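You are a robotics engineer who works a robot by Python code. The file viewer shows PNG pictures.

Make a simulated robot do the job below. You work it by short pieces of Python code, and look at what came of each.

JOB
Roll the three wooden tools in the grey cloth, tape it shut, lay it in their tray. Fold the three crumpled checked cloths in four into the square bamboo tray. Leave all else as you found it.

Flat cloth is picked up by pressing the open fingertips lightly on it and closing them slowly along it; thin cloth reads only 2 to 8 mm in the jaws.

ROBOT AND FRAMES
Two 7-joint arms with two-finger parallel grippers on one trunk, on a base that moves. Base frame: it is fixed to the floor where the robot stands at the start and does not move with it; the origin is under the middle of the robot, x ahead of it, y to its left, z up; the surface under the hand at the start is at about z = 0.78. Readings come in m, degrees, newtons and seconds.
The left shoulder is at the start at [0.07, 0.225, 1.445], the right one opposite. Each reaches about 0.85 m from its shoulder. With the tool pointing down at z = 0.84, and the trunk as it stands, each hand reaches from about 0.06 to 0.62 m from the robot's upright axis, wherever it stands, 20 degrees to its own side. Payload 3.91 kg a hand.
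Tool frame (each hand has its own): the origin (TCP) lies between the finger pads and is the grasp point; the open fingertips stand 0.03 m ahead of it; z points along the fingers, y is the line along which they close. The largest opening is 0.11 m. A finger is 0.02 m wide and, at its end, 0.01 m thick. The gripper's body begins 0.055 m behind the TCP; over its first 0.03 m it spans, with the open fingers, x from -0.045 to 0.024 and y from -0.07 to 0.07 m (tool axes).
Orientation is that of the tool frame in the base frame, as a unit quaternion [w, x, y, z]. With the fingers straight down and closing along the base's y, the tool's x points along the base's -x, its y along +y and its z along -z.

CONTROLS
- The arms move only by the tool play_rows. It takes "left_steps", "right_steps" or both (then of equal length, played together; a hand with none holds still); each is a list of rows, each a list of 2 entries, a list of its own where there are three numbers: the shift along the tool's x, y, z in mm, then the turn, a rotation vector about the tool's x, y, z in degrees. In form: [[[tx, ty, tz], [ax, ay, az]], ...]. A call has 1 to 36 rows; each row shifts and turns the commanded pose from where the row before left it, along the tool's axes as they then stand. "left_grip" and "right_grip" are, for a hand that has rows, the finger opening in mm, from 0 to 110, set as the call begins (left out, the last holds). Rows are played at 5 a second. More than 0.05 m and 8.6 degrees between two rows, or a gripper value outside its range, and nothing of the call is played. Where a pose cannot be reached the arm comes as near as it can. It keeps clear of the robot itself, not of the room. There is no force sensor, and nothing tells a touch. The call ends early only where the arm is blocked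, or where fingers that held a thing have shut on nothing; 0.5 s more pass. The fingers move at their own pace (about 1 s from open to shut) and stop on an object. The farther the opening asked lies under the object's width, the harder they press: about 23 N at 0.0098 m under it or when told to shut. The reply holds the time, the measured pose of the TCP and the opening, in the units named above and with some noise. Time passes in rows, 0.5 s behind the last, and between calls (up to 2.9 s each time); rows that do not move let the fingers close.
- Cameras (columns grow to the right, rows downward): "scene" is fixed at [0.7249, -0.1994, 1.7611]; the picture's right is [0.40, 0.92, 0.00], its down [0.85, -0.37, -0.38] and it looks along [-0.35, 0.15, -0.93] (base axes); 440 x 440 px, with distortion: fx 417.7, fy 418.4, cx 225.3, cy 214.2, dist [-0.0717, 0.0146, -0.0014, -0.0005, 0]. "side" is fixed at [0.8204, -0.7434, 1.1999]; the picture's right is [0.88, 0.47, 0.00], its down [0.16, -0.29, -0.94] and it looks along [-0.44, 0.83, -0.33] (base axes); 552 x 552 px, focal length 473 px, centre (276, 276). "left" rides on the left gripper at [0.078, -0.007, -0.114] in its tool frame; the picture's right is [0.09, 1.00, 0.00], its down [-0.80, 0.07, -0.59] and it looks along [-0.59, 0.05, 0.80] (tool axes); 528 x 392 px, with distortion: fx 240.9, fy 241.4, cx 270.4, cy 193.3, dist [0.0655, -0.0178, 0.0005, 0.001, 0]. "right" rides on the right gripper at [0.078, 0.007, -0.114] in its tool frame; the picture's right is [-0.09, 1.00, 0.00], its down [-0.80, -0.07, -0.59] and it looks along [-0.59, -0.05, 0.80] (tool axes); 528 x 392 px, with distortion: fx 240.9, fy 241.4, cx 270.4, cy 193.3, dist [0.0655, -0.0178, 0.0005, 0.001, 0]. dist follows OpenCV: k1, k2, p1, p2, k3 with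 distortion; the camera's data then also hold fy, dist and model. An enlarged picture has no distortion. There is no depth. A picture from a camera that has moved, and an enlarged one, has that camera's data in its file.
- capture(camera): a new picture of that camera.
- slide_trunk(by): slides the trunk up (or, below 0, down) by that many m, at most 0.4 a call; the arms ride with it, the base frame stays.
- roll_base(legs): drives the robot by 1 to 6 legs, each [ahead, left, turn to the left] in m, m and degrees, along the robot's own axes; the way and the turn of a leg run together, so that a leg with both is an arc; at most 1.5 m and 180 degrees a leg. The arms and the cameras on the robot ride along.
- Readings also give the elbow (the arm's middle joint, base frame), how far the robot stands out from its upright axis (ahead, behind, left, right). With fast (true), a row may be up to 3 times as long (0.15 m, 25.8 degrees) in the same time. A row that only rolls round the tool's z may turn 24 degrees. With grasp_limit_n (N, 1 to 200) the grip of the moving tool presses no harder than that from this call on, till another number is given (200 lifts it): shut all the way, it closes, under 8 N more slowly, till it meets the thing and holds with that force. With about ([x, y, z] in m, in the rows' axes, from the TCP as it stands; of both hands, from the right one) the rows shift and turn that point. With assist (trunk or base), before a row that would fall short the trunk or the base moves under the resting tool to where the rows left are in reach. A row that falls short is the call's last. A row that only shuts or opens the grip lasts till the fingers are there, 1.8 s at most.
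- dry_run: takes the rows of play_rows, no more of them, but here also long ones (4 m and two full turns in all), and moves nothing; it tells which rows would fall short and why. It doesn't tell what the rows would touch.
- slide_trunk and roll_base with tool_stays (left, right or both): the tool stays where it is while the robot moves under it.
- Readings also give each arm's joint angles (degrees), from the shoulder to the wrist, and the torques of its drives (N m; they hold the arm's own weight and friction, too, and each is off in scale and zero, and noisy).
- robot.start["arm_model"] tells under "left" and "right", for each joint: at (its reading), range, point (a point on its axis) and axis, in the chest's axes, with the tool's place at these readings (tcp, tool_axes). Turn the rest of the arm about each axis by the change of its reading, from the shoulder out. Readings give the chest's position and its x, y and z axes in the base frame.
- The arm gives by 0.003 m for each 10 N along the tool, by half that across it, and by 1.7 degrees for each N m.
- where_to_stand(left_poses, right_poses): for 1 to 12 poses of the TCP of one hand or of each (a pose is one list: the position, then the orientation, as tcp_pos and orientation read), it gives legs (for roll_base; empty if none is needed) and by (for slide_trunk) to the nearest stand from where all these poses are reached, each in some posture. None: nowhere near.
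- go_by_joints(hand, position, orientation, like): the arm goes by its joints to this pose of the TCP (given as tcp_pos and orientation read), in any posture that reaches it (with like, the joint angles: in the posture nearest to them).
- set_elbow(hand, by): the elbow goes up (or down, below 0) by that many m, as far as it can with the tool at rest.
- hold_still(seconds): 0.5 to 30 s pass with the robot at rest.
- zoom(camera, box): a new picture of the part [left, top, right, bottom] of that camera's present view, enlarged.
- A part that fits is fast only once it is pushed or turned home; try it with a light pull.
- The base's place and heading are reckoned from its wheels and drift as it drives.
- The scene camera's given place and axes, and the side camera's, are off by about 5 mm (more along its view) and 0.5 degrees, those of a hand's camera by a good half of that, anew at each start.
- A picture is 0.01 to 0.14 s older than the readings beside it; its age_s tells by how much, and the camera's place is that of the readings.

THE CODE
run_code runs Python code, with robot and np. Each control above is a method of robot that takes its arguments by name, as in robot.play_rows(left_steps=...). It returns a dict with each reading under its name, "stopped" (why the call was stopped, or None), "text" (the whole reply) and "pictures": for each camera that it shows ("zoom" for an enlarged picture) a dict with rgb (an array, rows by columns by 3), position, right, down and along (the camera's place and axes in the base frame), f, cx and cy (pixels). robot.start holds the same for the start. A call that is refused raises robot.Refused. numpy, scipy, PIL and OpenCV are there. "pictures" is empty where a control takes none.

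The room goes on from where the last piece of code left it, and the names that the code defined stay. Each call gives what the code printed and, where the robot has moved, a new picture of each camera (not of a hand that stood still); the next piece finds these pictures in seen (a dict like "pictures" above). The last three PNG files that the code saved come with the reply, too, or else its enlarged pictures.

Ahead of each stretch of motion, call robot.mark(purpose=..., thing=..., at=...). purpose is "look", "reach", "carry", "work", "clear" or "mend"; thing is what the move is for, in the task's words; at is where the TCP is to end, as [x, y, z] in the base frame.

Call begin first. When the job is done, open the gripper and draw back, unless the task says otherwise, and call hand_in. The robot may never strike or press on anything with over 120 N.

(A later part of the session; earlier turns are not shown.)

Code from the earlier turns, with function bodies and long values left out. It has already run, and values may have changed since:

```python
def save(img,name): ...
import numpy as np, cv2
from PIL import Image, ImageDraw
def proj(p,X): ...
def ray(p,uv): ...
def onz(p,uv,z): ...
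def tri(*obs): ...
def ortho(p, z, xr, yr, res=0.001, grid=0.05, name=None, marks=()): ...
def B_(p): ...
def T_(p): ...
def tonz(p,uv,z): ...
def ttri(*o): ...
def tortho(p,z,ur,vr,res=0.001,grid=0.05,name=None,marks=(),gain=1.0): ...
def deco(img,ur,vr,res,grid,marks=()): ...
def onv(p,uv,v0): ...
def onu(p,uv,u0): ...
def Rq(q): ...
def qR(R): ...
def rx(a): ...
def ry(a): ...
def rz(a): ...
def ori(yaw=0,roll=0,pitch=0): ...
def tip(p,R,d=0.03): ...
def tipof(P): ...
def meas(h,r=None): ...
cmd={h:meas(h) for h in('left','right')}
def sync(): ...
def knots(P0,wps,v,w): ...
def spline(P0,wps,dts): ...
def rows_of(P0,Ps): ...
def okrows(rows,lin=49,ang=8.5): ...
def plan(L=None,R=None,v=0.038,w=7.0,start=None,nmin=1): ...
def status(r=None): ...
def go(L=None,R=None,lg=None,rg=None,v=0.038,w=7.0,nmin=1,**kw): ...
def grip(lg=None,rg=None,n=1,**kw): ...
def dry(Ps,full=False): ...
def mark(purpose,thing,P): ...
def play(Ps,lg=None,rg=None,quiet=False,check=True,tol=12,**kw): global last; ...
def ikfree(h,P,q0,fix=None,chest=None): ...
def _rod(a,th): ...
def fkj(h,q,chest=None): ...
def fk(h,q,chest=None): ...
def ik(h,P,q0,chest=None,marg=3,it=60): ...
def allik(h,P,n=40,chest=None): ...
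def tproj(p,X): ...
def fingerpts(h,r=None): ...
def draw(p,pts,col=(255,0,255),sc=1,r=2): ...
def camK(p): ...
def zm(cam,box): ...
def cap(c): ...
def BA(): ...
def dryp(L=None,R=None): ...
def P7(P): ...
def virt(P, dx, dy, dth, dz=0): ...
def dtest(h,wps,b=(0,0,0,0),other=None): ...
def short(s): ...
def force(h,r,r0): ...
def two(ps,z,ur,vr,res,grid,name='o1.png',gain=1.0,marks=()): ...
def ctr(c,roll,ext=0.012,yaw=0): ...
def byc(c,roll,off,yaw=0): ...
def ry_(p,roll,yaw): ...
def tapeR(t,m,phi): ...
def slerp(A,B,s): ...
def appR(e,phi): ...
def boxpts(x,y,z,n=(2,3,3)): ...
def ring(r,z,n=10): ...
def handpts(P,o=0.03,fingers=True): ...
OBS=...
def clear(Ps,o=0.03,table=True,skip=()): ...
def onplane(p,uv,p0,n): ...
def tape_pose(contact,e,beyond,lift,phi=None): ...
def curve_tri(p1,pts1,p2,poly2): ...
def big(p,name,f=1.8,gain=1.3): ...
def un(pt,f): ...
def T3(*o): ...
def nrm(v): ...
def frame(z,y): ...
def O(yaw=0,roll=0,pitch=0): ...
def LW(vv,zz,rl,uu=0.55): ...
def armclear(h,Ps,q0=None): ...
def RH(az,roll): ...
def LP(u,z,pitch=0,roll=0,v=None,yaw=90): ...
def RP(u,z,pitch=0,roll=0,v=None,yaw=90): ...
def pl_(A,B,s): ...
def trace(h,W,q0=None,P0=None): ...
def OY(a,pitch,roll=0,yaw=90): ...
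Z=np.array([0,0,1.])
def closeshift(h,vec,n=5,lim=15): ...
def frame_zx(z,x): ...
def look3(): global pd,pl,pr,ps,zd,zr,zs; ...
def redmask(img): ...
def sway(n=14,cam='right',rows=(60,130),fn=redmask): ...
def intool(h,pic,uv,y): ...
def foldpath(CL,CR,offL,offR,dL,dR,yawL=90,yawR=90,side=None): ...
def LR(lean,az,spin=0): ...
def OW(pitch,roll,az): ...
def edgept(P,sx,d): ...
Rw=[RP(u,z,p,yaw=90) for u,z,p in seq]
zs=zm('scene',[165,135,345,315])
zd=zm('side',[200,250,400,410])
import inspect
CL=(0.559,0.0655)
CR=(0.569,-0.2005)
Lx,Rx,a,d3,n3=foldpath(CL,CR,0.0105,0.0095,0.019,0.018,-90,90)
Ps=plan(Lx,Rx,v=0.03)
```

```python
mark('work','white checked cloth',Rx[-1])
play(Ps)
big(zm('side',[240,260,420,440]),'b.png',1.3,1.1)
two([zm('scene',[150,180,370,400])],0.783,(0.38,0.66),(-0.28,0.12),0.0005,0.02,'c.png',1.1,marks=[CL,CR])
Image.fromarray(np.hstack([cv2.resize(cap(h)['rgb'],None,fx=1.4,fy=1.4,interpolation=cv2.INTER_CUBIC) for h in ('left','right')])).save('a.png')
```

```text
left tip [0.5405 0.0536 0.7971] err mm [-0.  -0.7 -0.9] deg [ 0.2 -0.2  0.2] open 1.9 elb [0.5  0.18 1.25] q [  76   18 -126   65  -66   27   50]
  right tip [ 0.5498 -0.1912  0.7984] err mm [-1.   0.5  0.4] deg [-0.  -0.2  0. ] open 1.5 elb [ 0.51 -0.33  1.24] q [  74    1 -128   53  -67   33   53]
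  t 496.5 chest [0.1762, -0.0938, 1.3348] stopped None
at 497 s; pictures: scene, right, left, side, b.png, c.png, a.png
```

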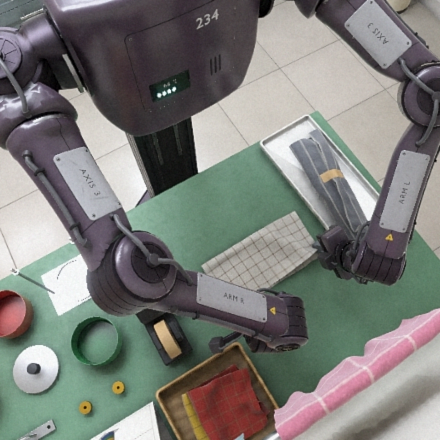

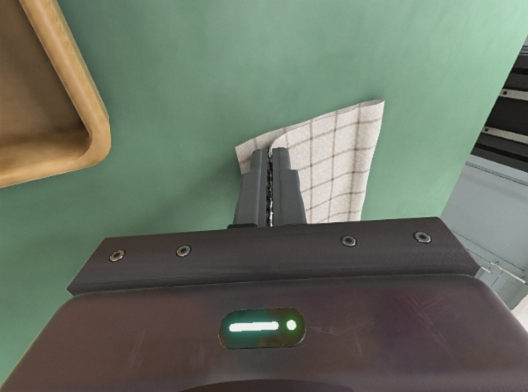

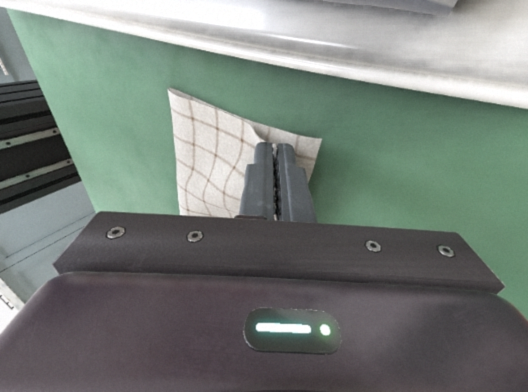

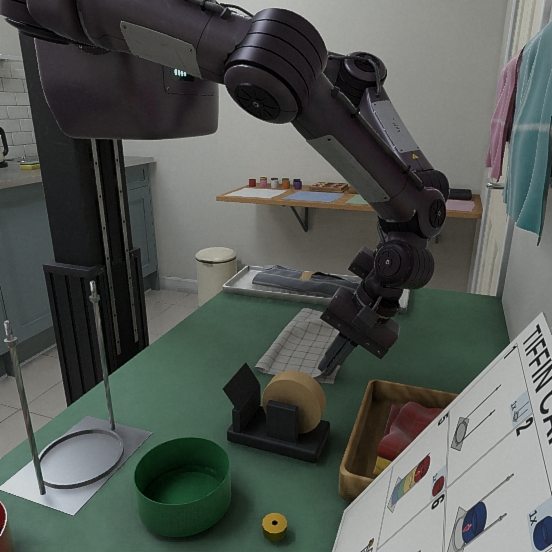

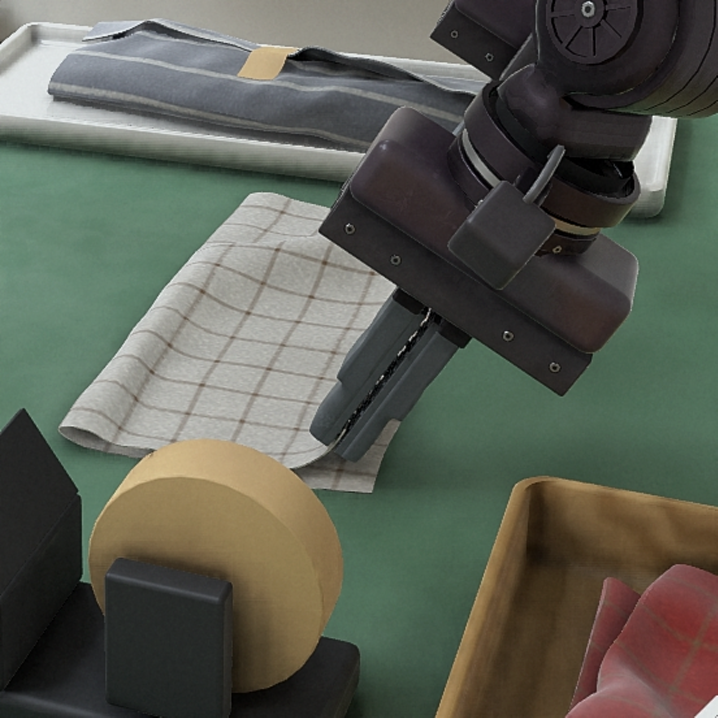

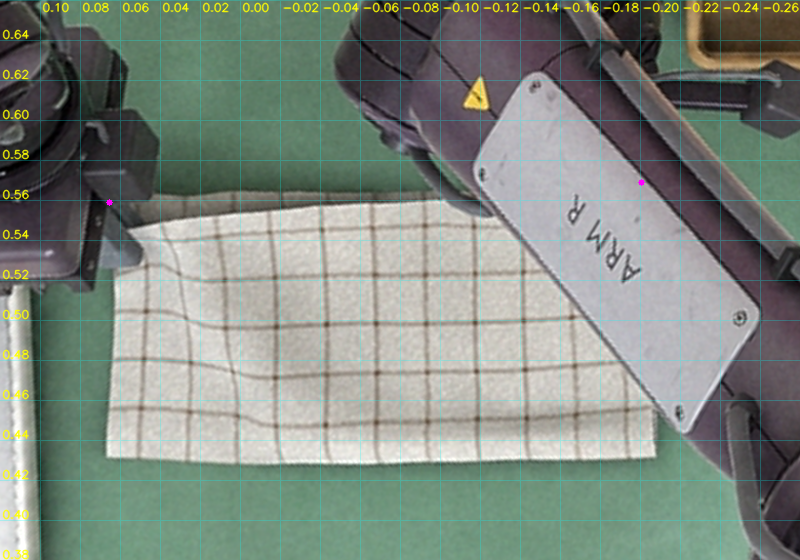

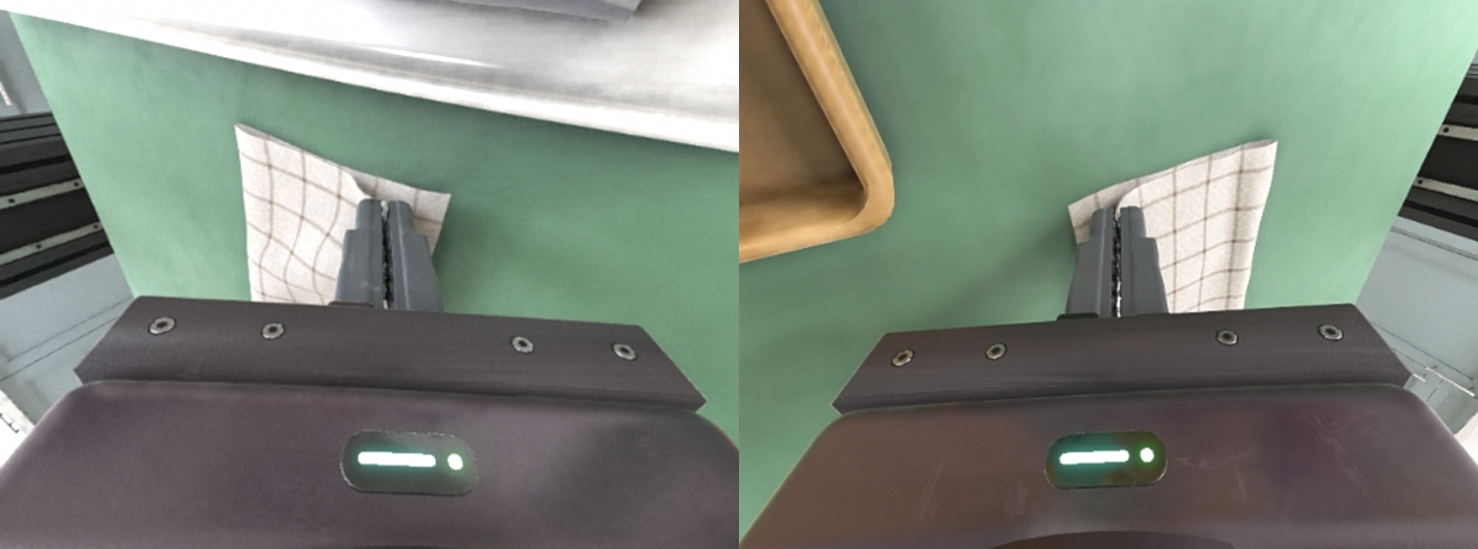

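```python
tl=tipof(cmd['left']); tr=tipof(cmd['right'])
Lw=[tip(tl+0.012*d3+0.004*Z,OY(a,-26,0,-90))+(0.02,), tip(tl+0.027*d3+0.022*Z,OY(a,-18,0,-90)), tip(tl+0.03*d3+0.068*Z,OY(a,-5,0,-85)),
    tip((0.612,0.12,0.905),OY(0,5,0,-55)), tip((0.645,0.205,0.905),OY(0,12,0,-25))]
Rw=[tip(tr+0.012*d3+0.004*Z,OY(a,-26,0,90))+(0.02,), tip(tr+0.027*d3+0.022*Z,OY(a,-18,0,90)), tip(tr+0.022*d3+0.068*Z,OY(a,-5,0,80)),
    tip((0.535,-0.188,0.865),OY(a,0,1,40)), tip((0.501,-0.186,0.845),OY(a,0,2.2,0))]
Ps=plan(Lw,Rw)
clear(Ps,0.02); print(len(Ps['left']))
print(dtest('left',[w[:2] for w in Lw],other=[w[:2] for w in Rw]))
for h in Ps: armclear(h,Ps[h])
```

```text
clear mm {'left': {'wtray': 32, 'bodyz': 66}, 'right': {'btrayL': 28, 'btrayN': 28, 'bodyz': 66}}
17
ok
left forearm clear mm {} q end [  89.   62. -117.  100.  -53.  -12.  100.] 0.1
right forearm clear mm {'towels': 72} q end [  72.   28. -108.  105.  -65.  -22.  162.] 0.0
at 497 s; pictures: scene, side
```

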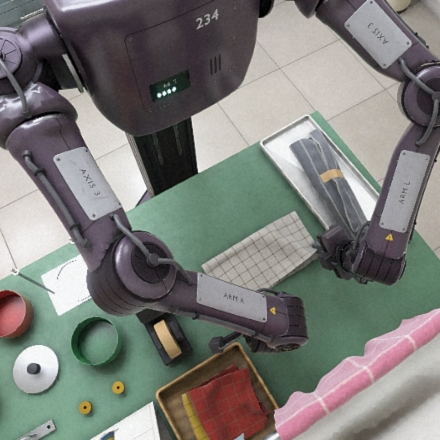

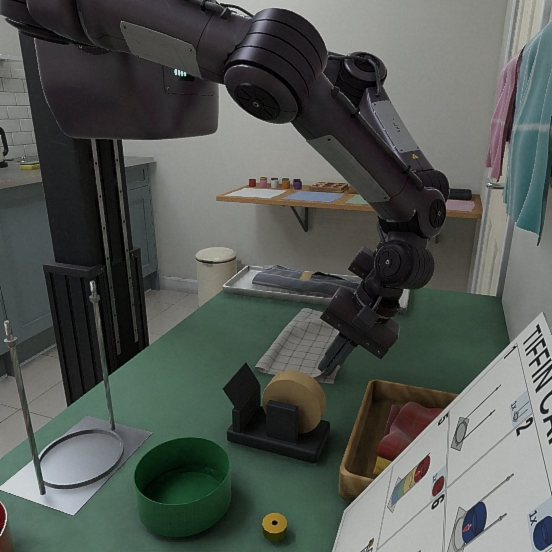

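```python
mark('clear','white checked cloth',Rw[-1])
grip(lg=20,rg=20,quiet=True)
play(Ps)
big(zm('side',[240,280,400,420]),'b.png',1.3,1.1)
two([zm('scene',[165,205,355,395]),cap('right')],0.783,(0.38,0.66),(-0.28,0.10),0.0005,0.02,'c.png',1.1,marks=[CL,CR])
big(cap('right'),'a.png',2,1.0)
```

```text
left tip [0.6451 0.2046 0.9041] err mm [ 0.2 -0.4 -0.8] deg [0.1 0.1 0.1] open 19.8 elb [0.38 0.36 1.32] q [  88   62 -115  101  -54  -13  101]
  right tip [ 0.4999 -0.1863  0.845 ] err mm [-1.2 -0.3  0. ] deg [-0.  -0.2 -0.2] open 19.8 elb [ 0.48 -0.47  1.24] q [  72   28 -108  106  -65  -23  163]
  t 501.4 chest [0.1749, -0.0934, 1.3349] stopped None
at 501 s; pictures: scene, right, left, side, b.png, c.png, a.png
```

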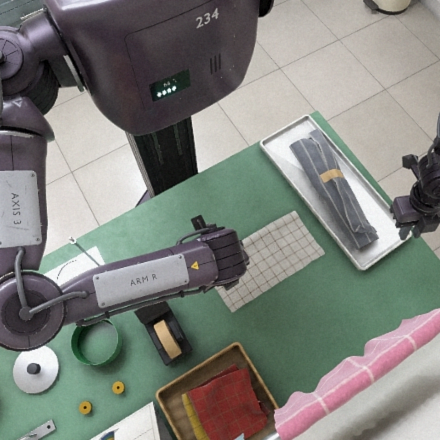

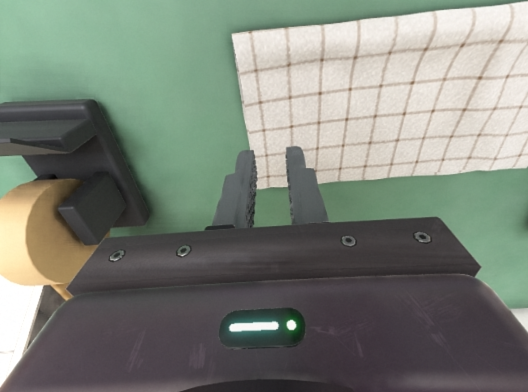

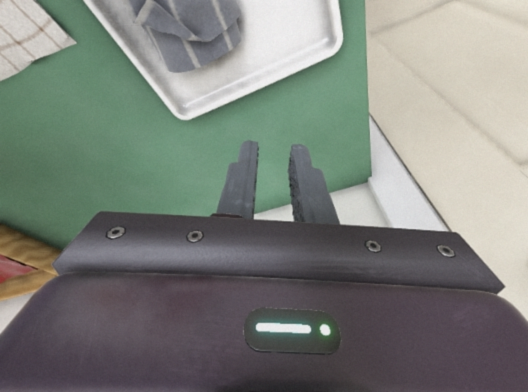

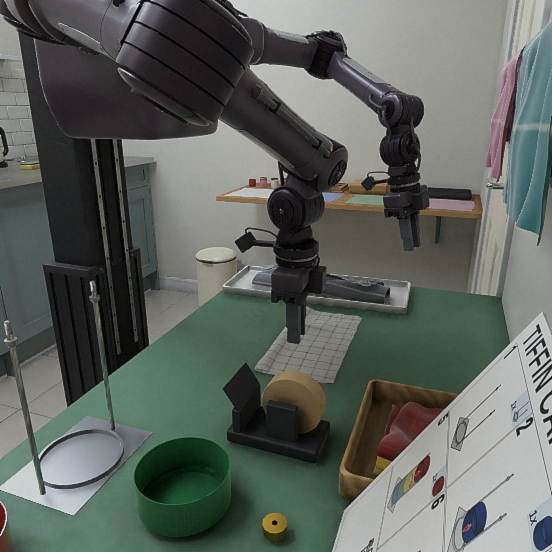

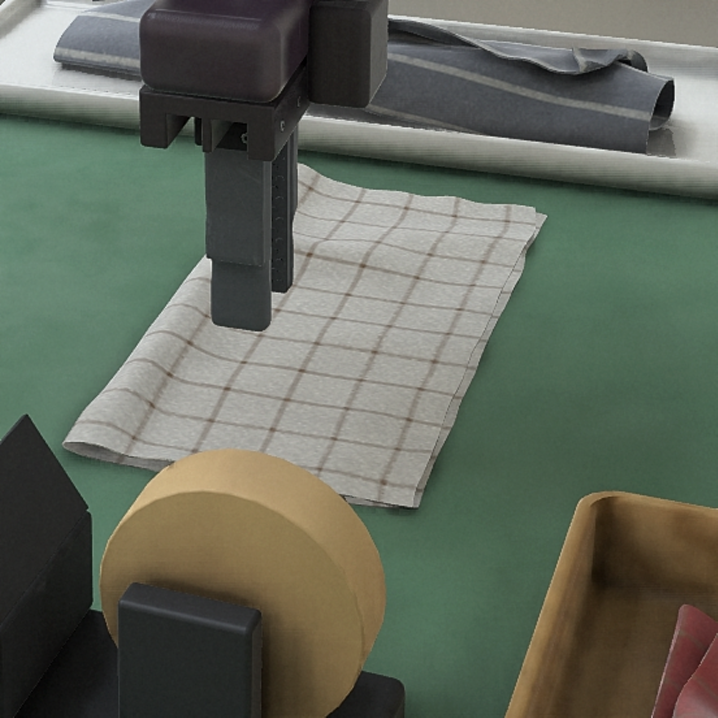

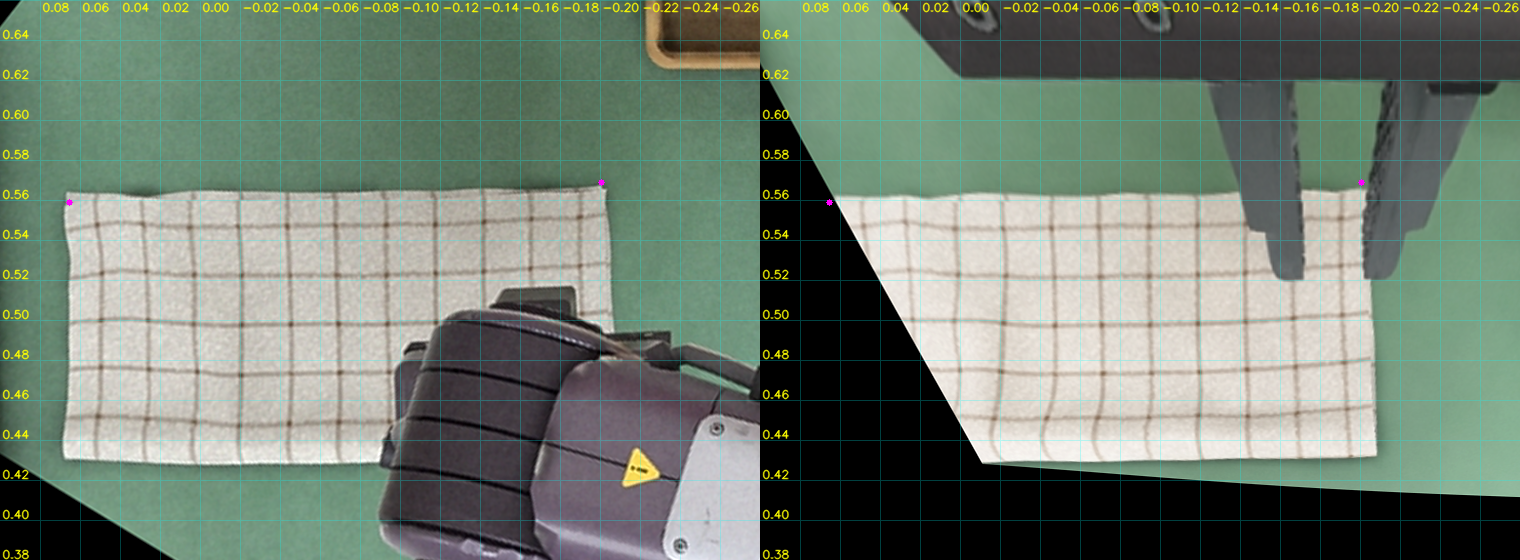

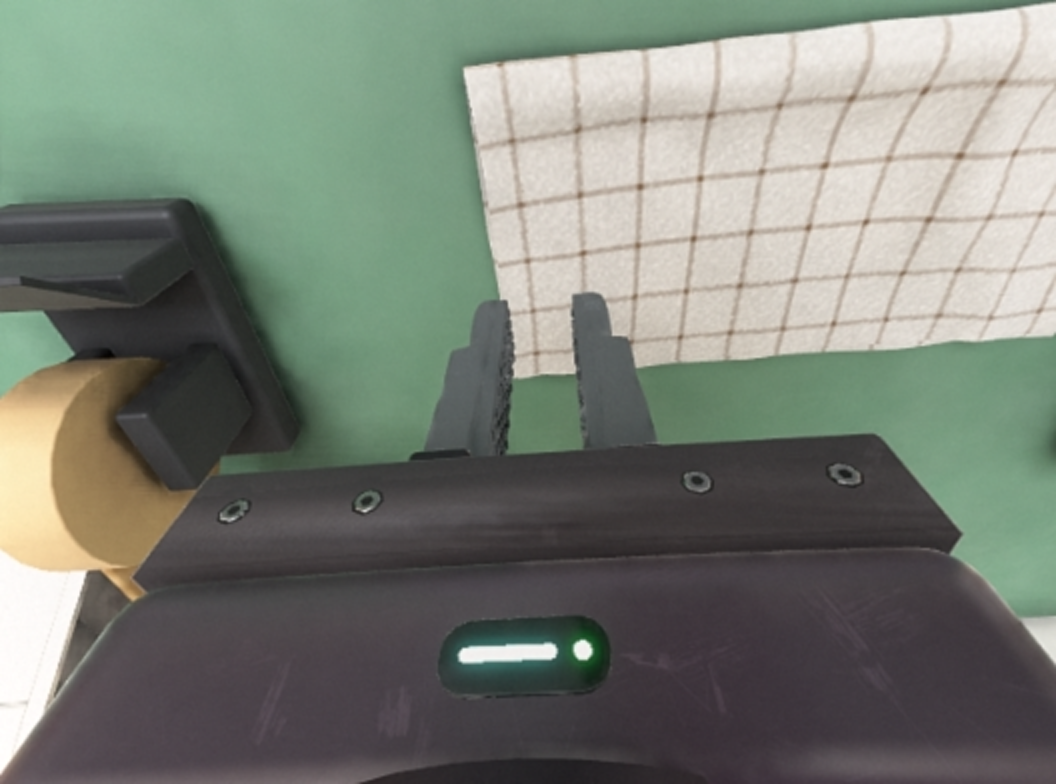

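```python
p=zm('right',[200,20,330,200])
big(p,'a.png',1.3,0.95)
two([p,zm('scene',[200,260,270,330])],0.783,(0.42,0.58),(-0.235,-0.155),0.0002,0.01,'c.png',1.0)
```

```text
at 501 s; pictures: a.png, c.png
```

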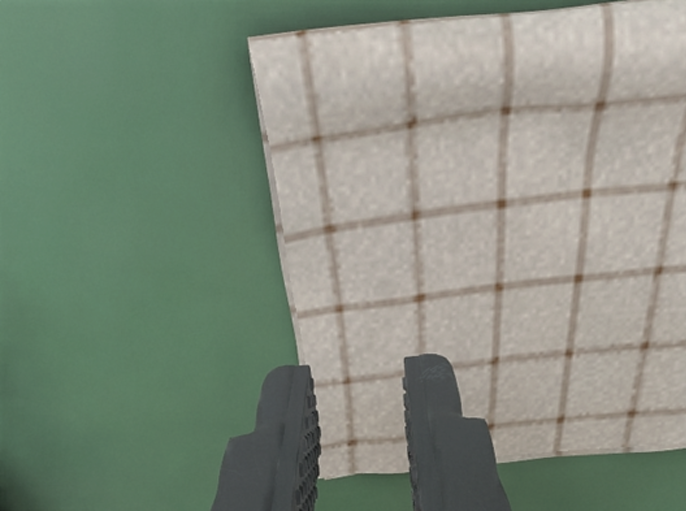

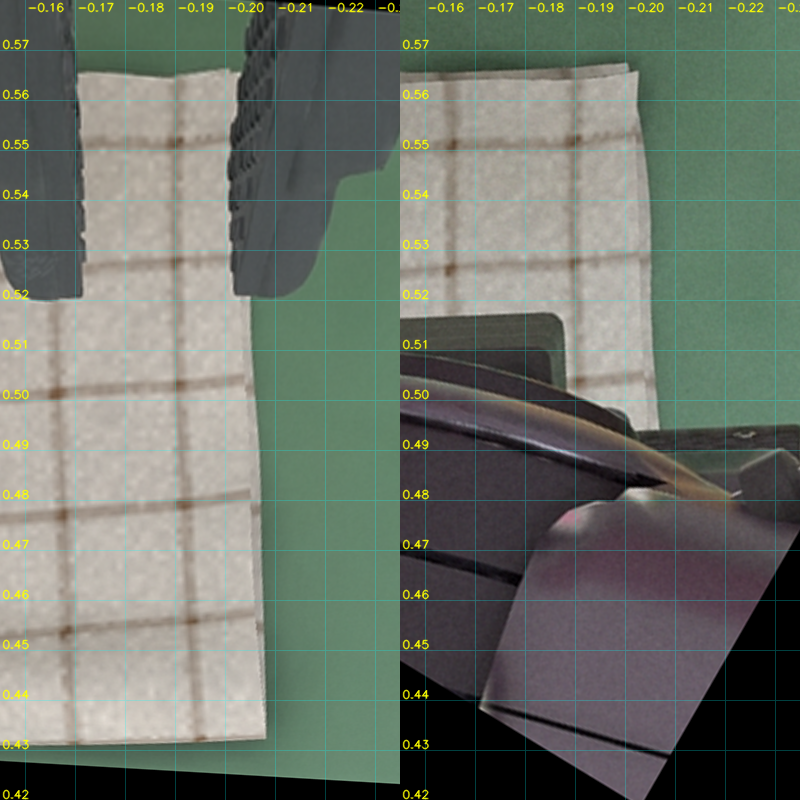

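```python
aS=2.6
nS=np.array([-np.sin(np.radians(aS)),np.cos(np.radians(aS)),0]); dS=np.array([nS[1],-nS[0],0])
G=tip((0.502,-0.1883,0.7807),OY(aS,0,3.8,0))
mark('reach','white checked cloth',G)
go(R=[tip((0.502,-0.1883,0.797),OY(aS,0,3.8,0))+(0.016,),G+(0.008,)],rg=40,grasp_limit_n=30)
print(np.round(fingerpts('right'),4))
big(zm('right',[190,80,350,220]),'a.png',1.3,1.0)
big(zm('side',[250,330,350,400]),'b.png',1.3,1.2)
```

```text
left tip [0.6448 0.2049 0.9042] err mm [-0.1 -0.2 -0.7] deg [ 0.1  0.2 -0. ] open 19.8 elb [0.38 0.36 1.32] q [  88   62 -115  100  -54  -13  100]
  right tip [ 0.5011 -0.1883  0.7824] err mm [-1.   0.1  1.7] deg [-0.2 -0.1  0.3] open 39.9 elb [ 0.47 -0.46  1.22] q [  66   27 -113   97  -54  -24  153]
  t 503.2 chest [0.1747, -0.0932, 1.3353] stopped None
[[ 0.4921 -0.2087  0.7811]
 [ 0.4926 -0.2187  0.7805]
 [ 0.5121 -0.2077  0.7811]
 [ 0.5126 -0.2177  0.7805]
 [ 0.4901 -0.1689  0.7836]
 [ 0.4896 -0.159   0.7842]
 [ 0.5101 -0.1679  0.7836]
 [ 0.5096 -0.158   0.7842]]
at 503 s; pictures: scene, right, side, a.png, b.png
```

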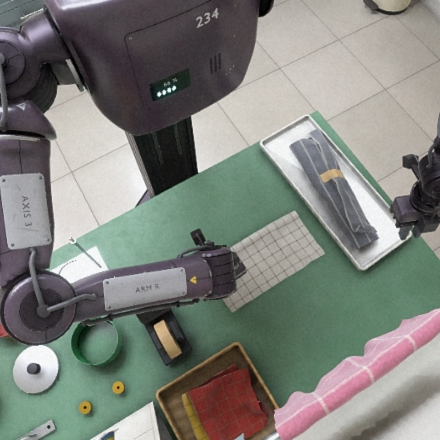

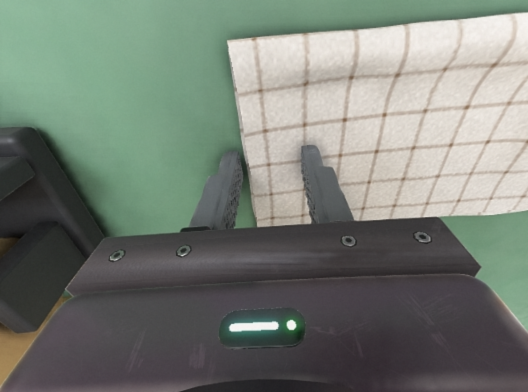

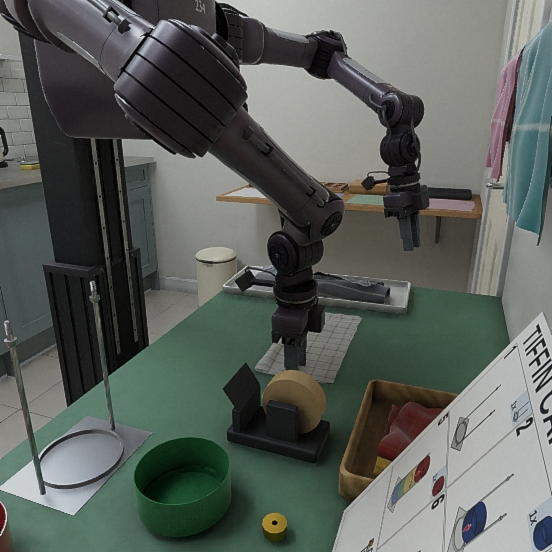

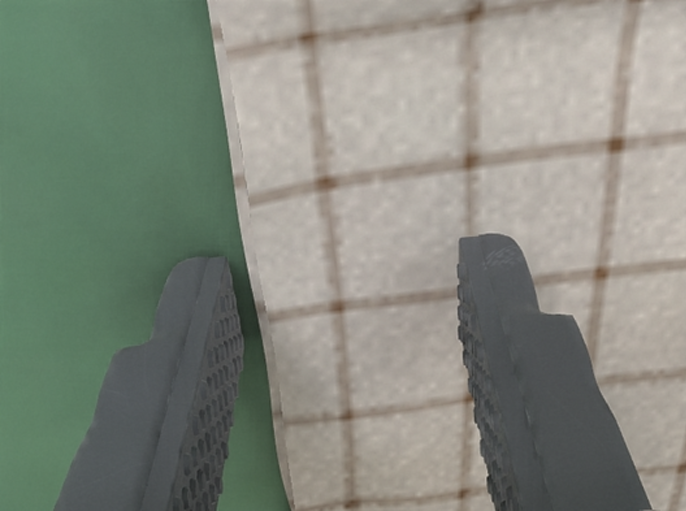

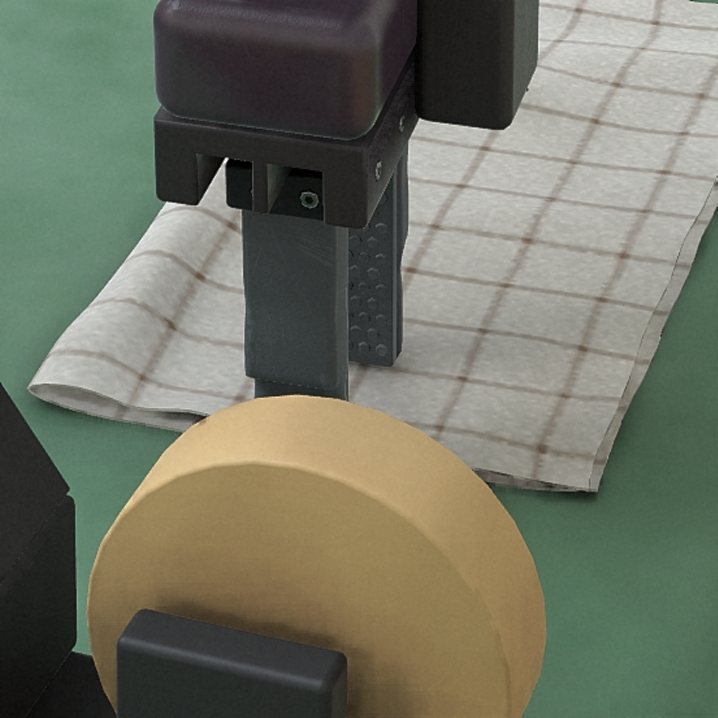

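```python
closeshift('right',0.013*nS-0.0012*Z,n=5,lim=30)
print(np.round(fingerpts('right'),4))
big(zm('right',[190,60,370,220]),'a.png',1.3,1.0)
big(zm('side',[250,320,360,400]),'b.png',1.3,1.2)
```

```text
left tip [0.6449 0.205  0.9041] err mm [ 0.1 -0.1 -0.8] deg [ 0.1  0.2 -0. ] open 19.8 elb [0.38 0.36 1.32] q [  88   62 -115  100  -54  -13  100]
  right tip [ 0.5004 -0.1749  0.7817] err mm [-1.   0.6  2.2] deg [-0.3 -0.1  0.3] open 4.2 elb [ 0.48 -0.45  1.21] q [  65   24 -112   96  -56  -24  154]
  t 504.7 chest [0.1745, -0.0932, 1.3352] stopped None
[[ 0.4905 -0.1774  0.7815]
 [ 0.491  -0.1874  0.7809]
 [ 0.5105 -0.1764  0.7815]
 [ 0.511  -0.1864  0.7809]
 [ 0.4903 -0.1733  0.7818]
 [ 0.4898 -0.1633  0.7824]
 [ 0.5103 -0.1723  0.7818]
 [ 0.5098 -0.1623  0.7824]]
at 505 s; pictures: scene, right, side, a.png, b.png
```

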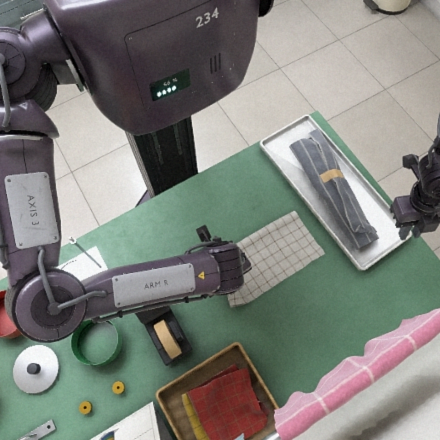

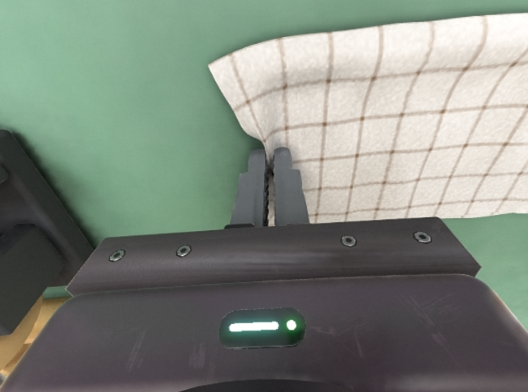

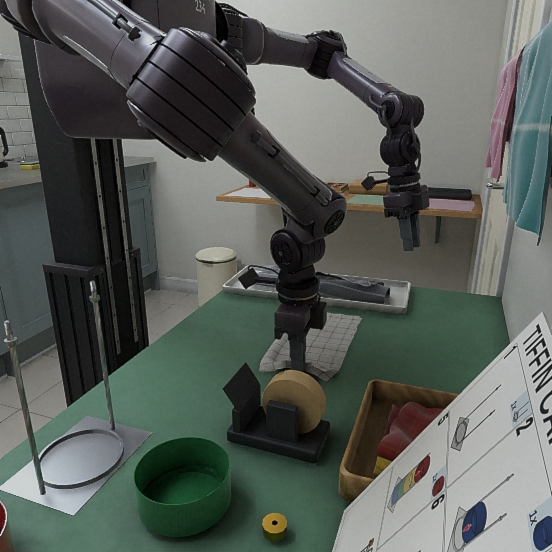

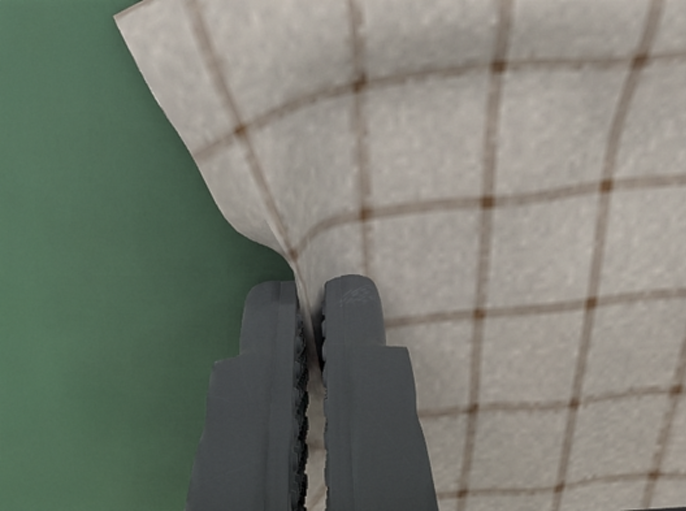

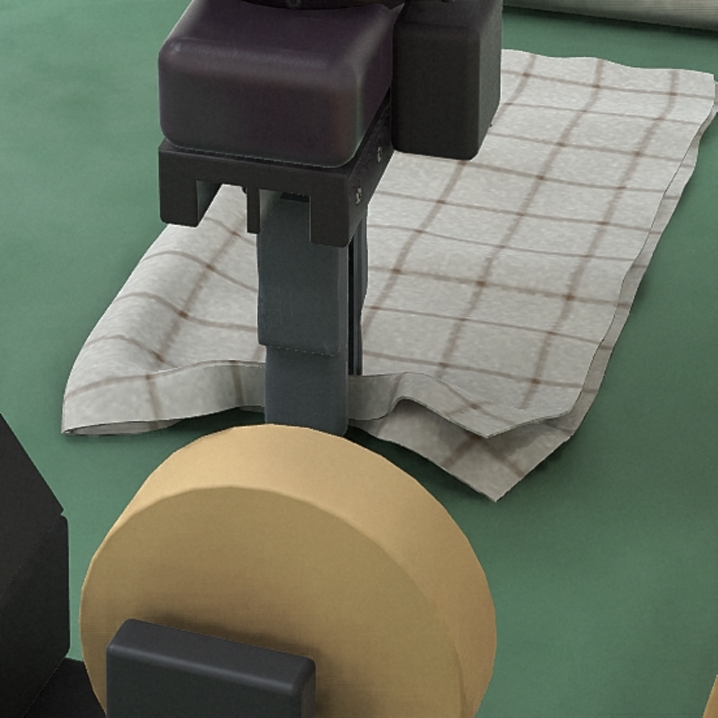

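```python
big(zm('side',[270,345,345,395]),'b.png',1.6,1.35)
big(zm('right',[235,115,305,225]),'a.png',1.6,1.15)
two([zm('scene',[165,205,355,395]),cap('right')],0.783,(0.38,0.66),(-0.28,0.10),0.0005,0.02,'c.png',1.1)
```

```text
at 505 s; pictures: b.png, a.png, c.png
```

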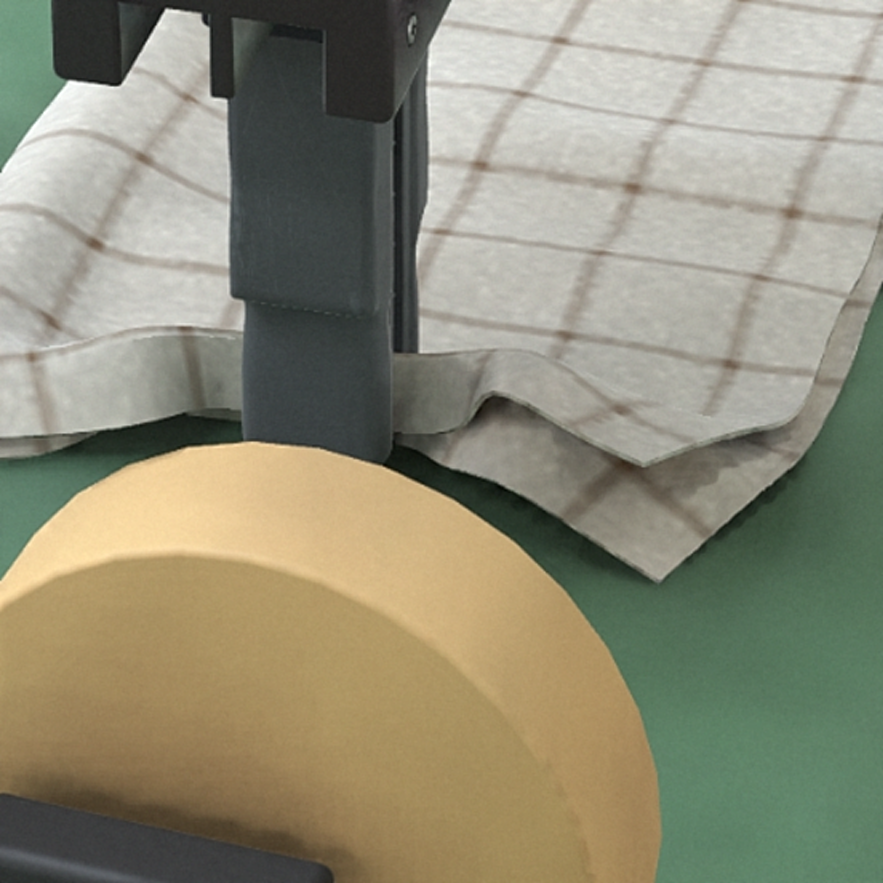

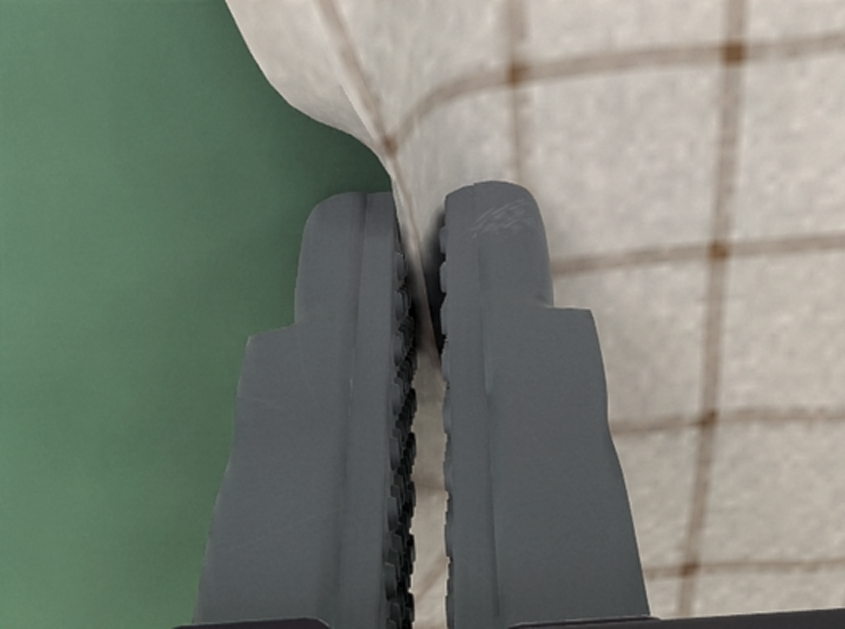

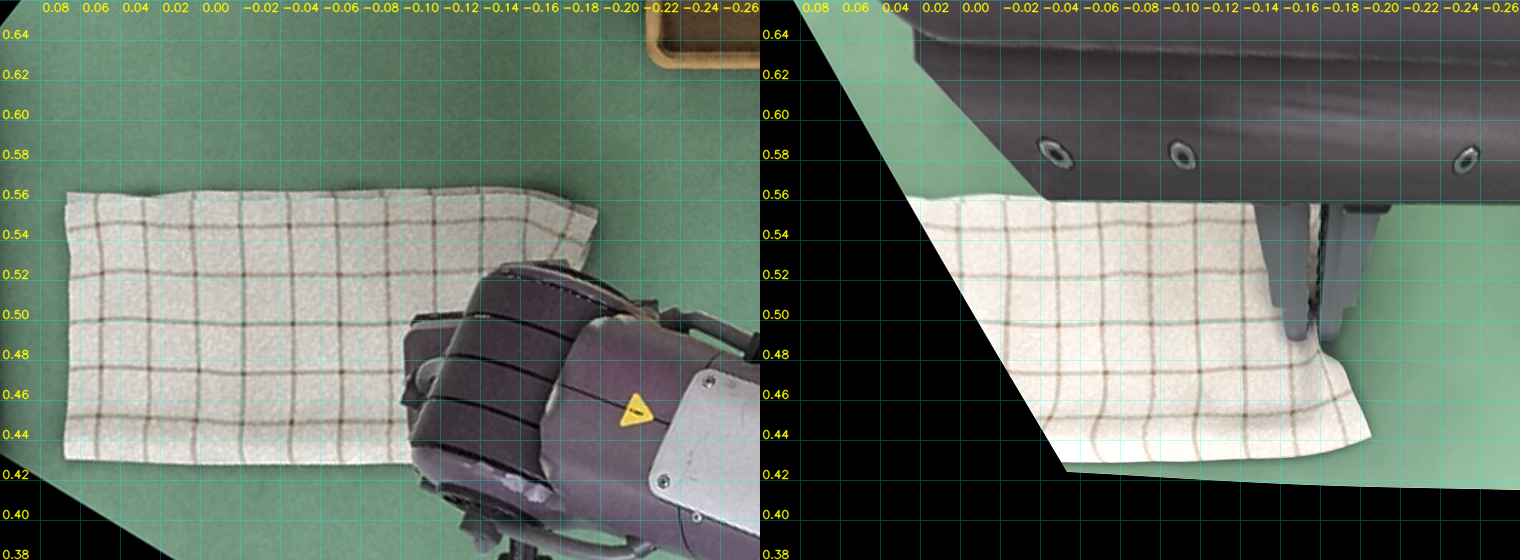

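```python
mark('carry','white checked cloth',tip((0.716,-0.40,0.93),O(3,-8,10)))
go(R=[tip((0.5015,-0.174,0.792),OY(aS,0,3,0))+(0.005,), tip((0.509,-0.15,0.855),OY(7,1,1,0))],rg=0,v=0.028,grasp_limit_n=30)
big(zm('side',[250,290,380,400]),'b.png',1.4,1.25)
big(zm('right',[170,40,400,220]),'a.png',1.3,1.0)
```

```text
left tip [0.645  0.2048 0.9041] err mm [ 0.1 -0.3 -0.8] deg [ 0.1  0.2 -0. ] open 19.8 elb [0.38 0.36 1.32] q [  88   62 -115  100  -54  -13  100]
  right tip [ 0.5081 -0.1496  0.8554] err mm [-0.8  0.4  0.4] deg [ 0.   0.1 -0.2] open 4.2 elb [ 0.5  -0.43  1.24] q [  72   20 -107  102  -69  -22  163]
  t 506.8 chest [0.1749, -0.0929, 1.3358] stopped None
at 507 s; pictures: scene, right, side, b.png, a.png
```

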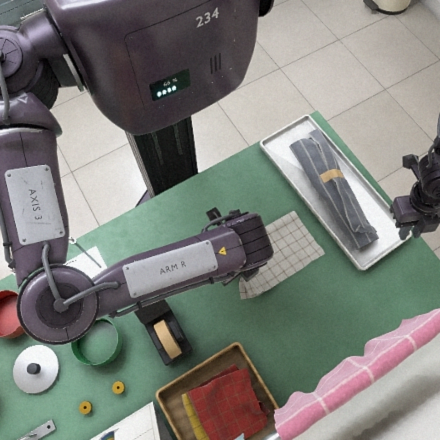

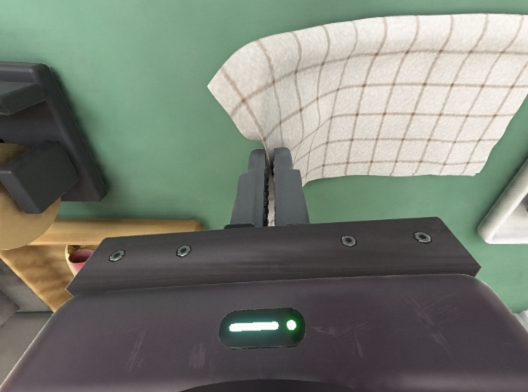

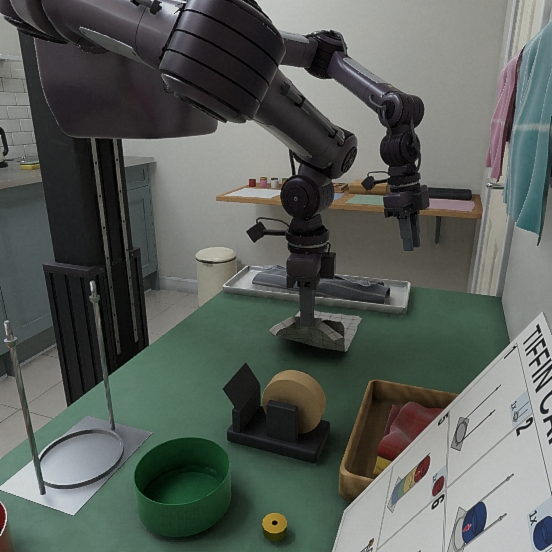

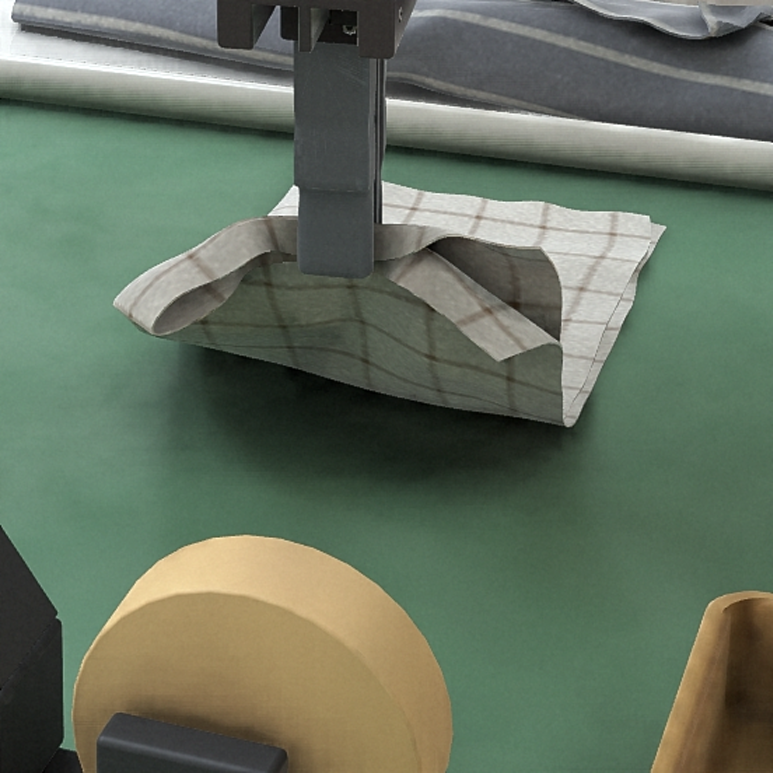

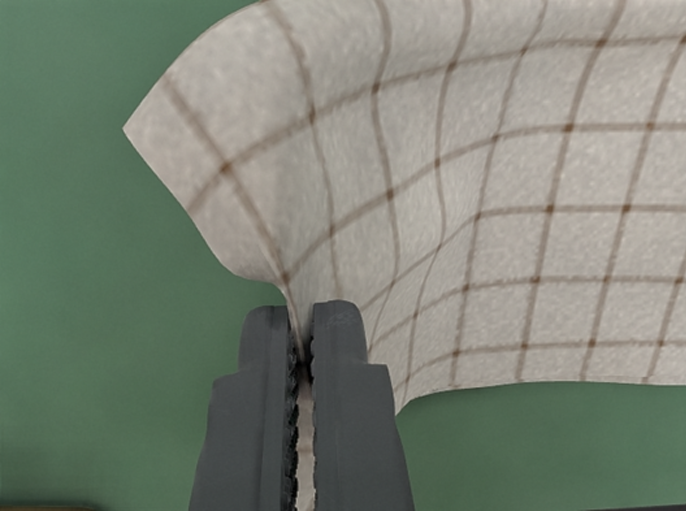

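```python
Rw=[tip((0.545,-0.085,0.95),OY(16,3,0,0)), tip((0.64,-0.095,1.018),OY(12,8,0,0)), tip((0.712,-0.145,1.026),O(5,0,10))]
Ps=plan(R=Rw,v=0.032); clear(Ps,0.005); armclear('right',Ps['right']); print(len(Ps['right']))
play(Ps)
big(zm('side',[330,200,530,440]),'b.png',1.4,1.25)
big(cap('right'),'a.png',1.8,1.0)
```

```text
clear mm {'right': {'towels': 5, 'bodyz': 172}}
right forearm clear mm {'towels': 21} q end [ 93.  13. -98.  77. -79.  -5. 149.] 0.0
12
  left tip [0.6447 0.2049 0.904 ] err mm [-0.1 -0.1 -0.9] deg [ 0.   0.3 -0. ] open 19.8 elb [0.38 0.36 1.33] q [  90   62 -117  101  -53  -12  101]
  right tip [ 0.7114 -0.145   1.0266] err mm [-0.7  0.   0.6] deg [-0.1 -0.2  0.3] open 4.2 elb [ 0.52 -0.39  1.38] q [  99   13 -107   81  -73    1  153]
  t 509.7 chest [0.1755, -0.0925, 1.336] stopped None
at 510 s; pictures: scene, right, side, b.png, a.png
```

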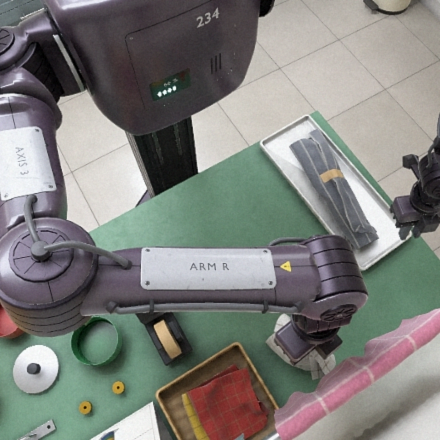

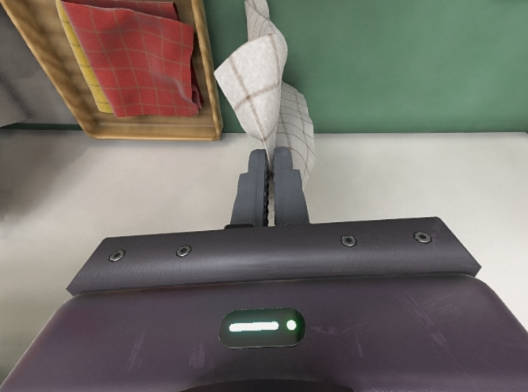

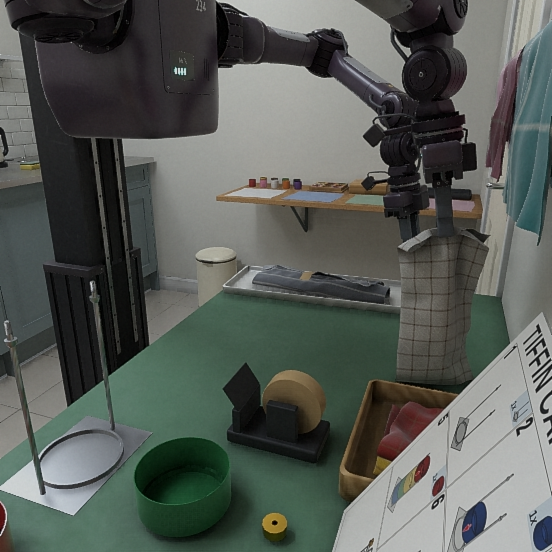

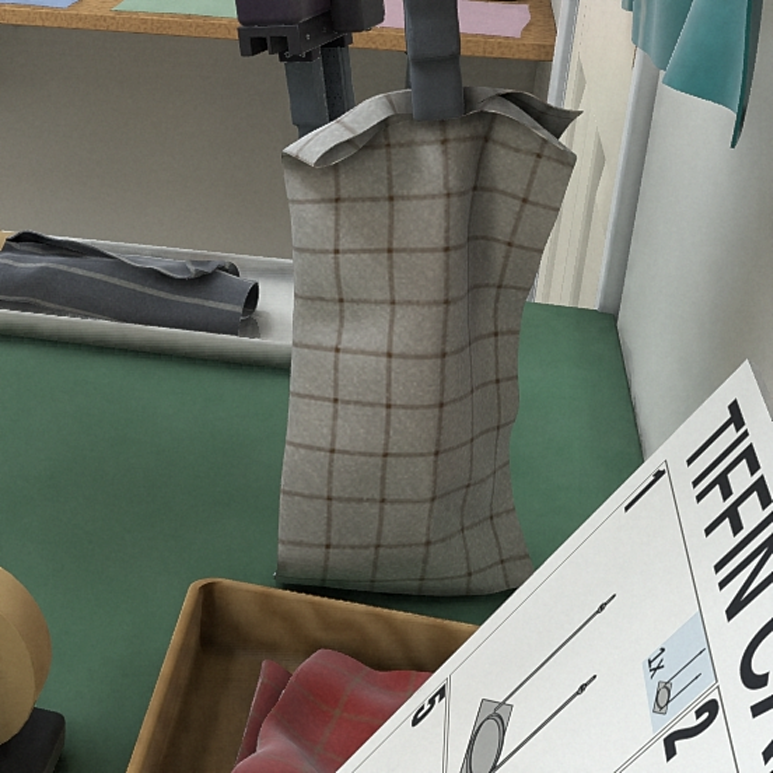

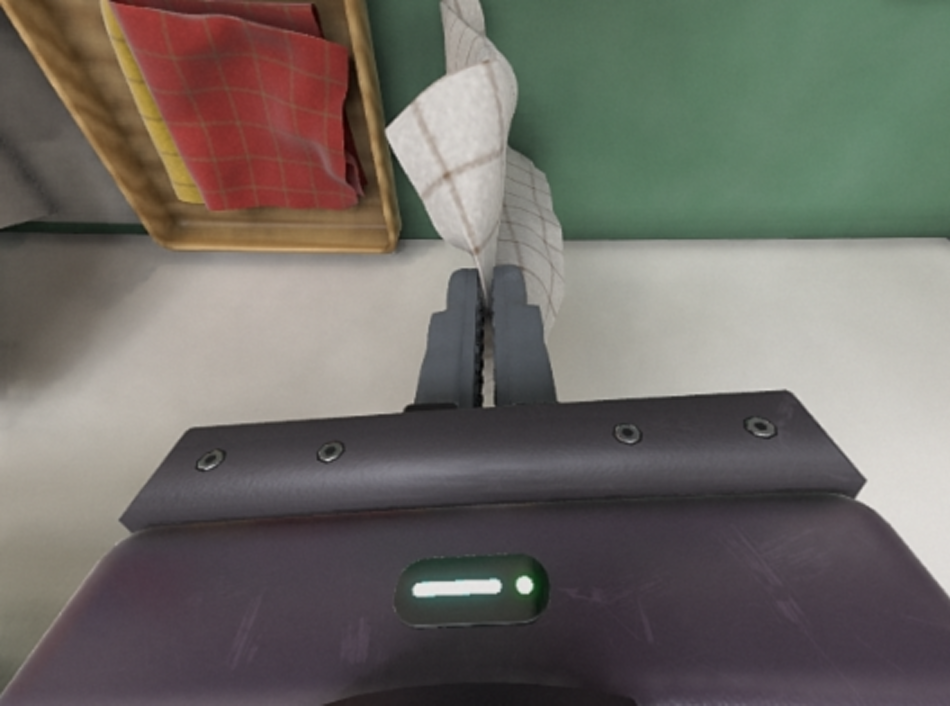

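```python
print(OBS)
ps=zm('side',[380,340,490,420]); big(ps,'b.png',1.5,1.35)
pr=cap('right')
two([zm('scene',[150,320,290,440]),pr],0.805,(0.62,0.86),(-0.45,-0.10),0.0005,0.02,'c.png',1.2)
big(zm('right',[200,0,350,180]),'a.png',1.5,1.1)
```

```text
{'rod1': ((0.309, 0.324), (-0.425, -0.41), (0.78, 1.003)), 'rod2': ((0.305, 0.324), (-0.55, -0.53), (0.78, 1.003)), 'disp': ((0.47, 0.605), (-0.39, -0.32), (0.78, 0.8)), 'disproll': ((0.505, 0.595), (-0.368, -0.342), (0.78, 0.878)), 'plate': ((0.465, 0.495), (-0.39, -0.32), (0.78, 0.865)), 'wall': ((0.845, 1.0), (-1, 1), (0, 2)), 'bowl': ((0.41, 0.52), (-0.555, -0.445), (0.78, 0.83)), 'btrayL': ((0.628, 0.84), (-0.235, -0.222), (0.78, 0.82)), 'btrayN': ((0.626, 0.638), (-0.44, -0.222), (0.78, 0.82)), 'btrayR': ((0.628, 0.84), (-0.44, -0.428), (0.78, 0.82)), 'btrayF': ((0.828, 0.84), (-0.44, -0.222), (0.78, 0.82)), 'towels': ((0.755, 0.845), (-0.8, 0.35), (1.105, 1.35)), 'wtray': ((0.215, 0.648), (0.098, 0.28), (0.78, 0.8)), 'roll': ((0.27, 0.6), (0.13, 0.255), (0.78, 0.835)), 'poster0': ((0.64, 0.845), (-1.0, -0.45), (0.78, 0.8200000000000001)), 'poster1': ((0.6655, 0.845), (-1.0, -0.45), (0.78, 0.86)), 'poster2': ((0.6910000000000001, 0.845), (-1.0, -0.45), (0.78, 0.9)), 'poster3': ((0.7165, 0.845), (-1.0, -0.45), (0.78, 0.9400000000000001)), 'poster4': ((0.742, 0.845), (-1.0, -0.45), (0.78, 0.98)), 'poster5': ((0.7675000000000001, 0.845), (-1.0, -0.45), (0.78, 1.02)), 'poster6': ((0.793, 0.845), (-1.0, -0.45), (0.78, 1.06)), 'poster7': ((0.8185, 0.845), (-1.0, -0.45), (0.78, 1.1)), 'frame': ((0.835, 0.9), (0.294, 0.42), (0, 2))}
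at 511 s; pictures: b.png, c.png, a.png
```

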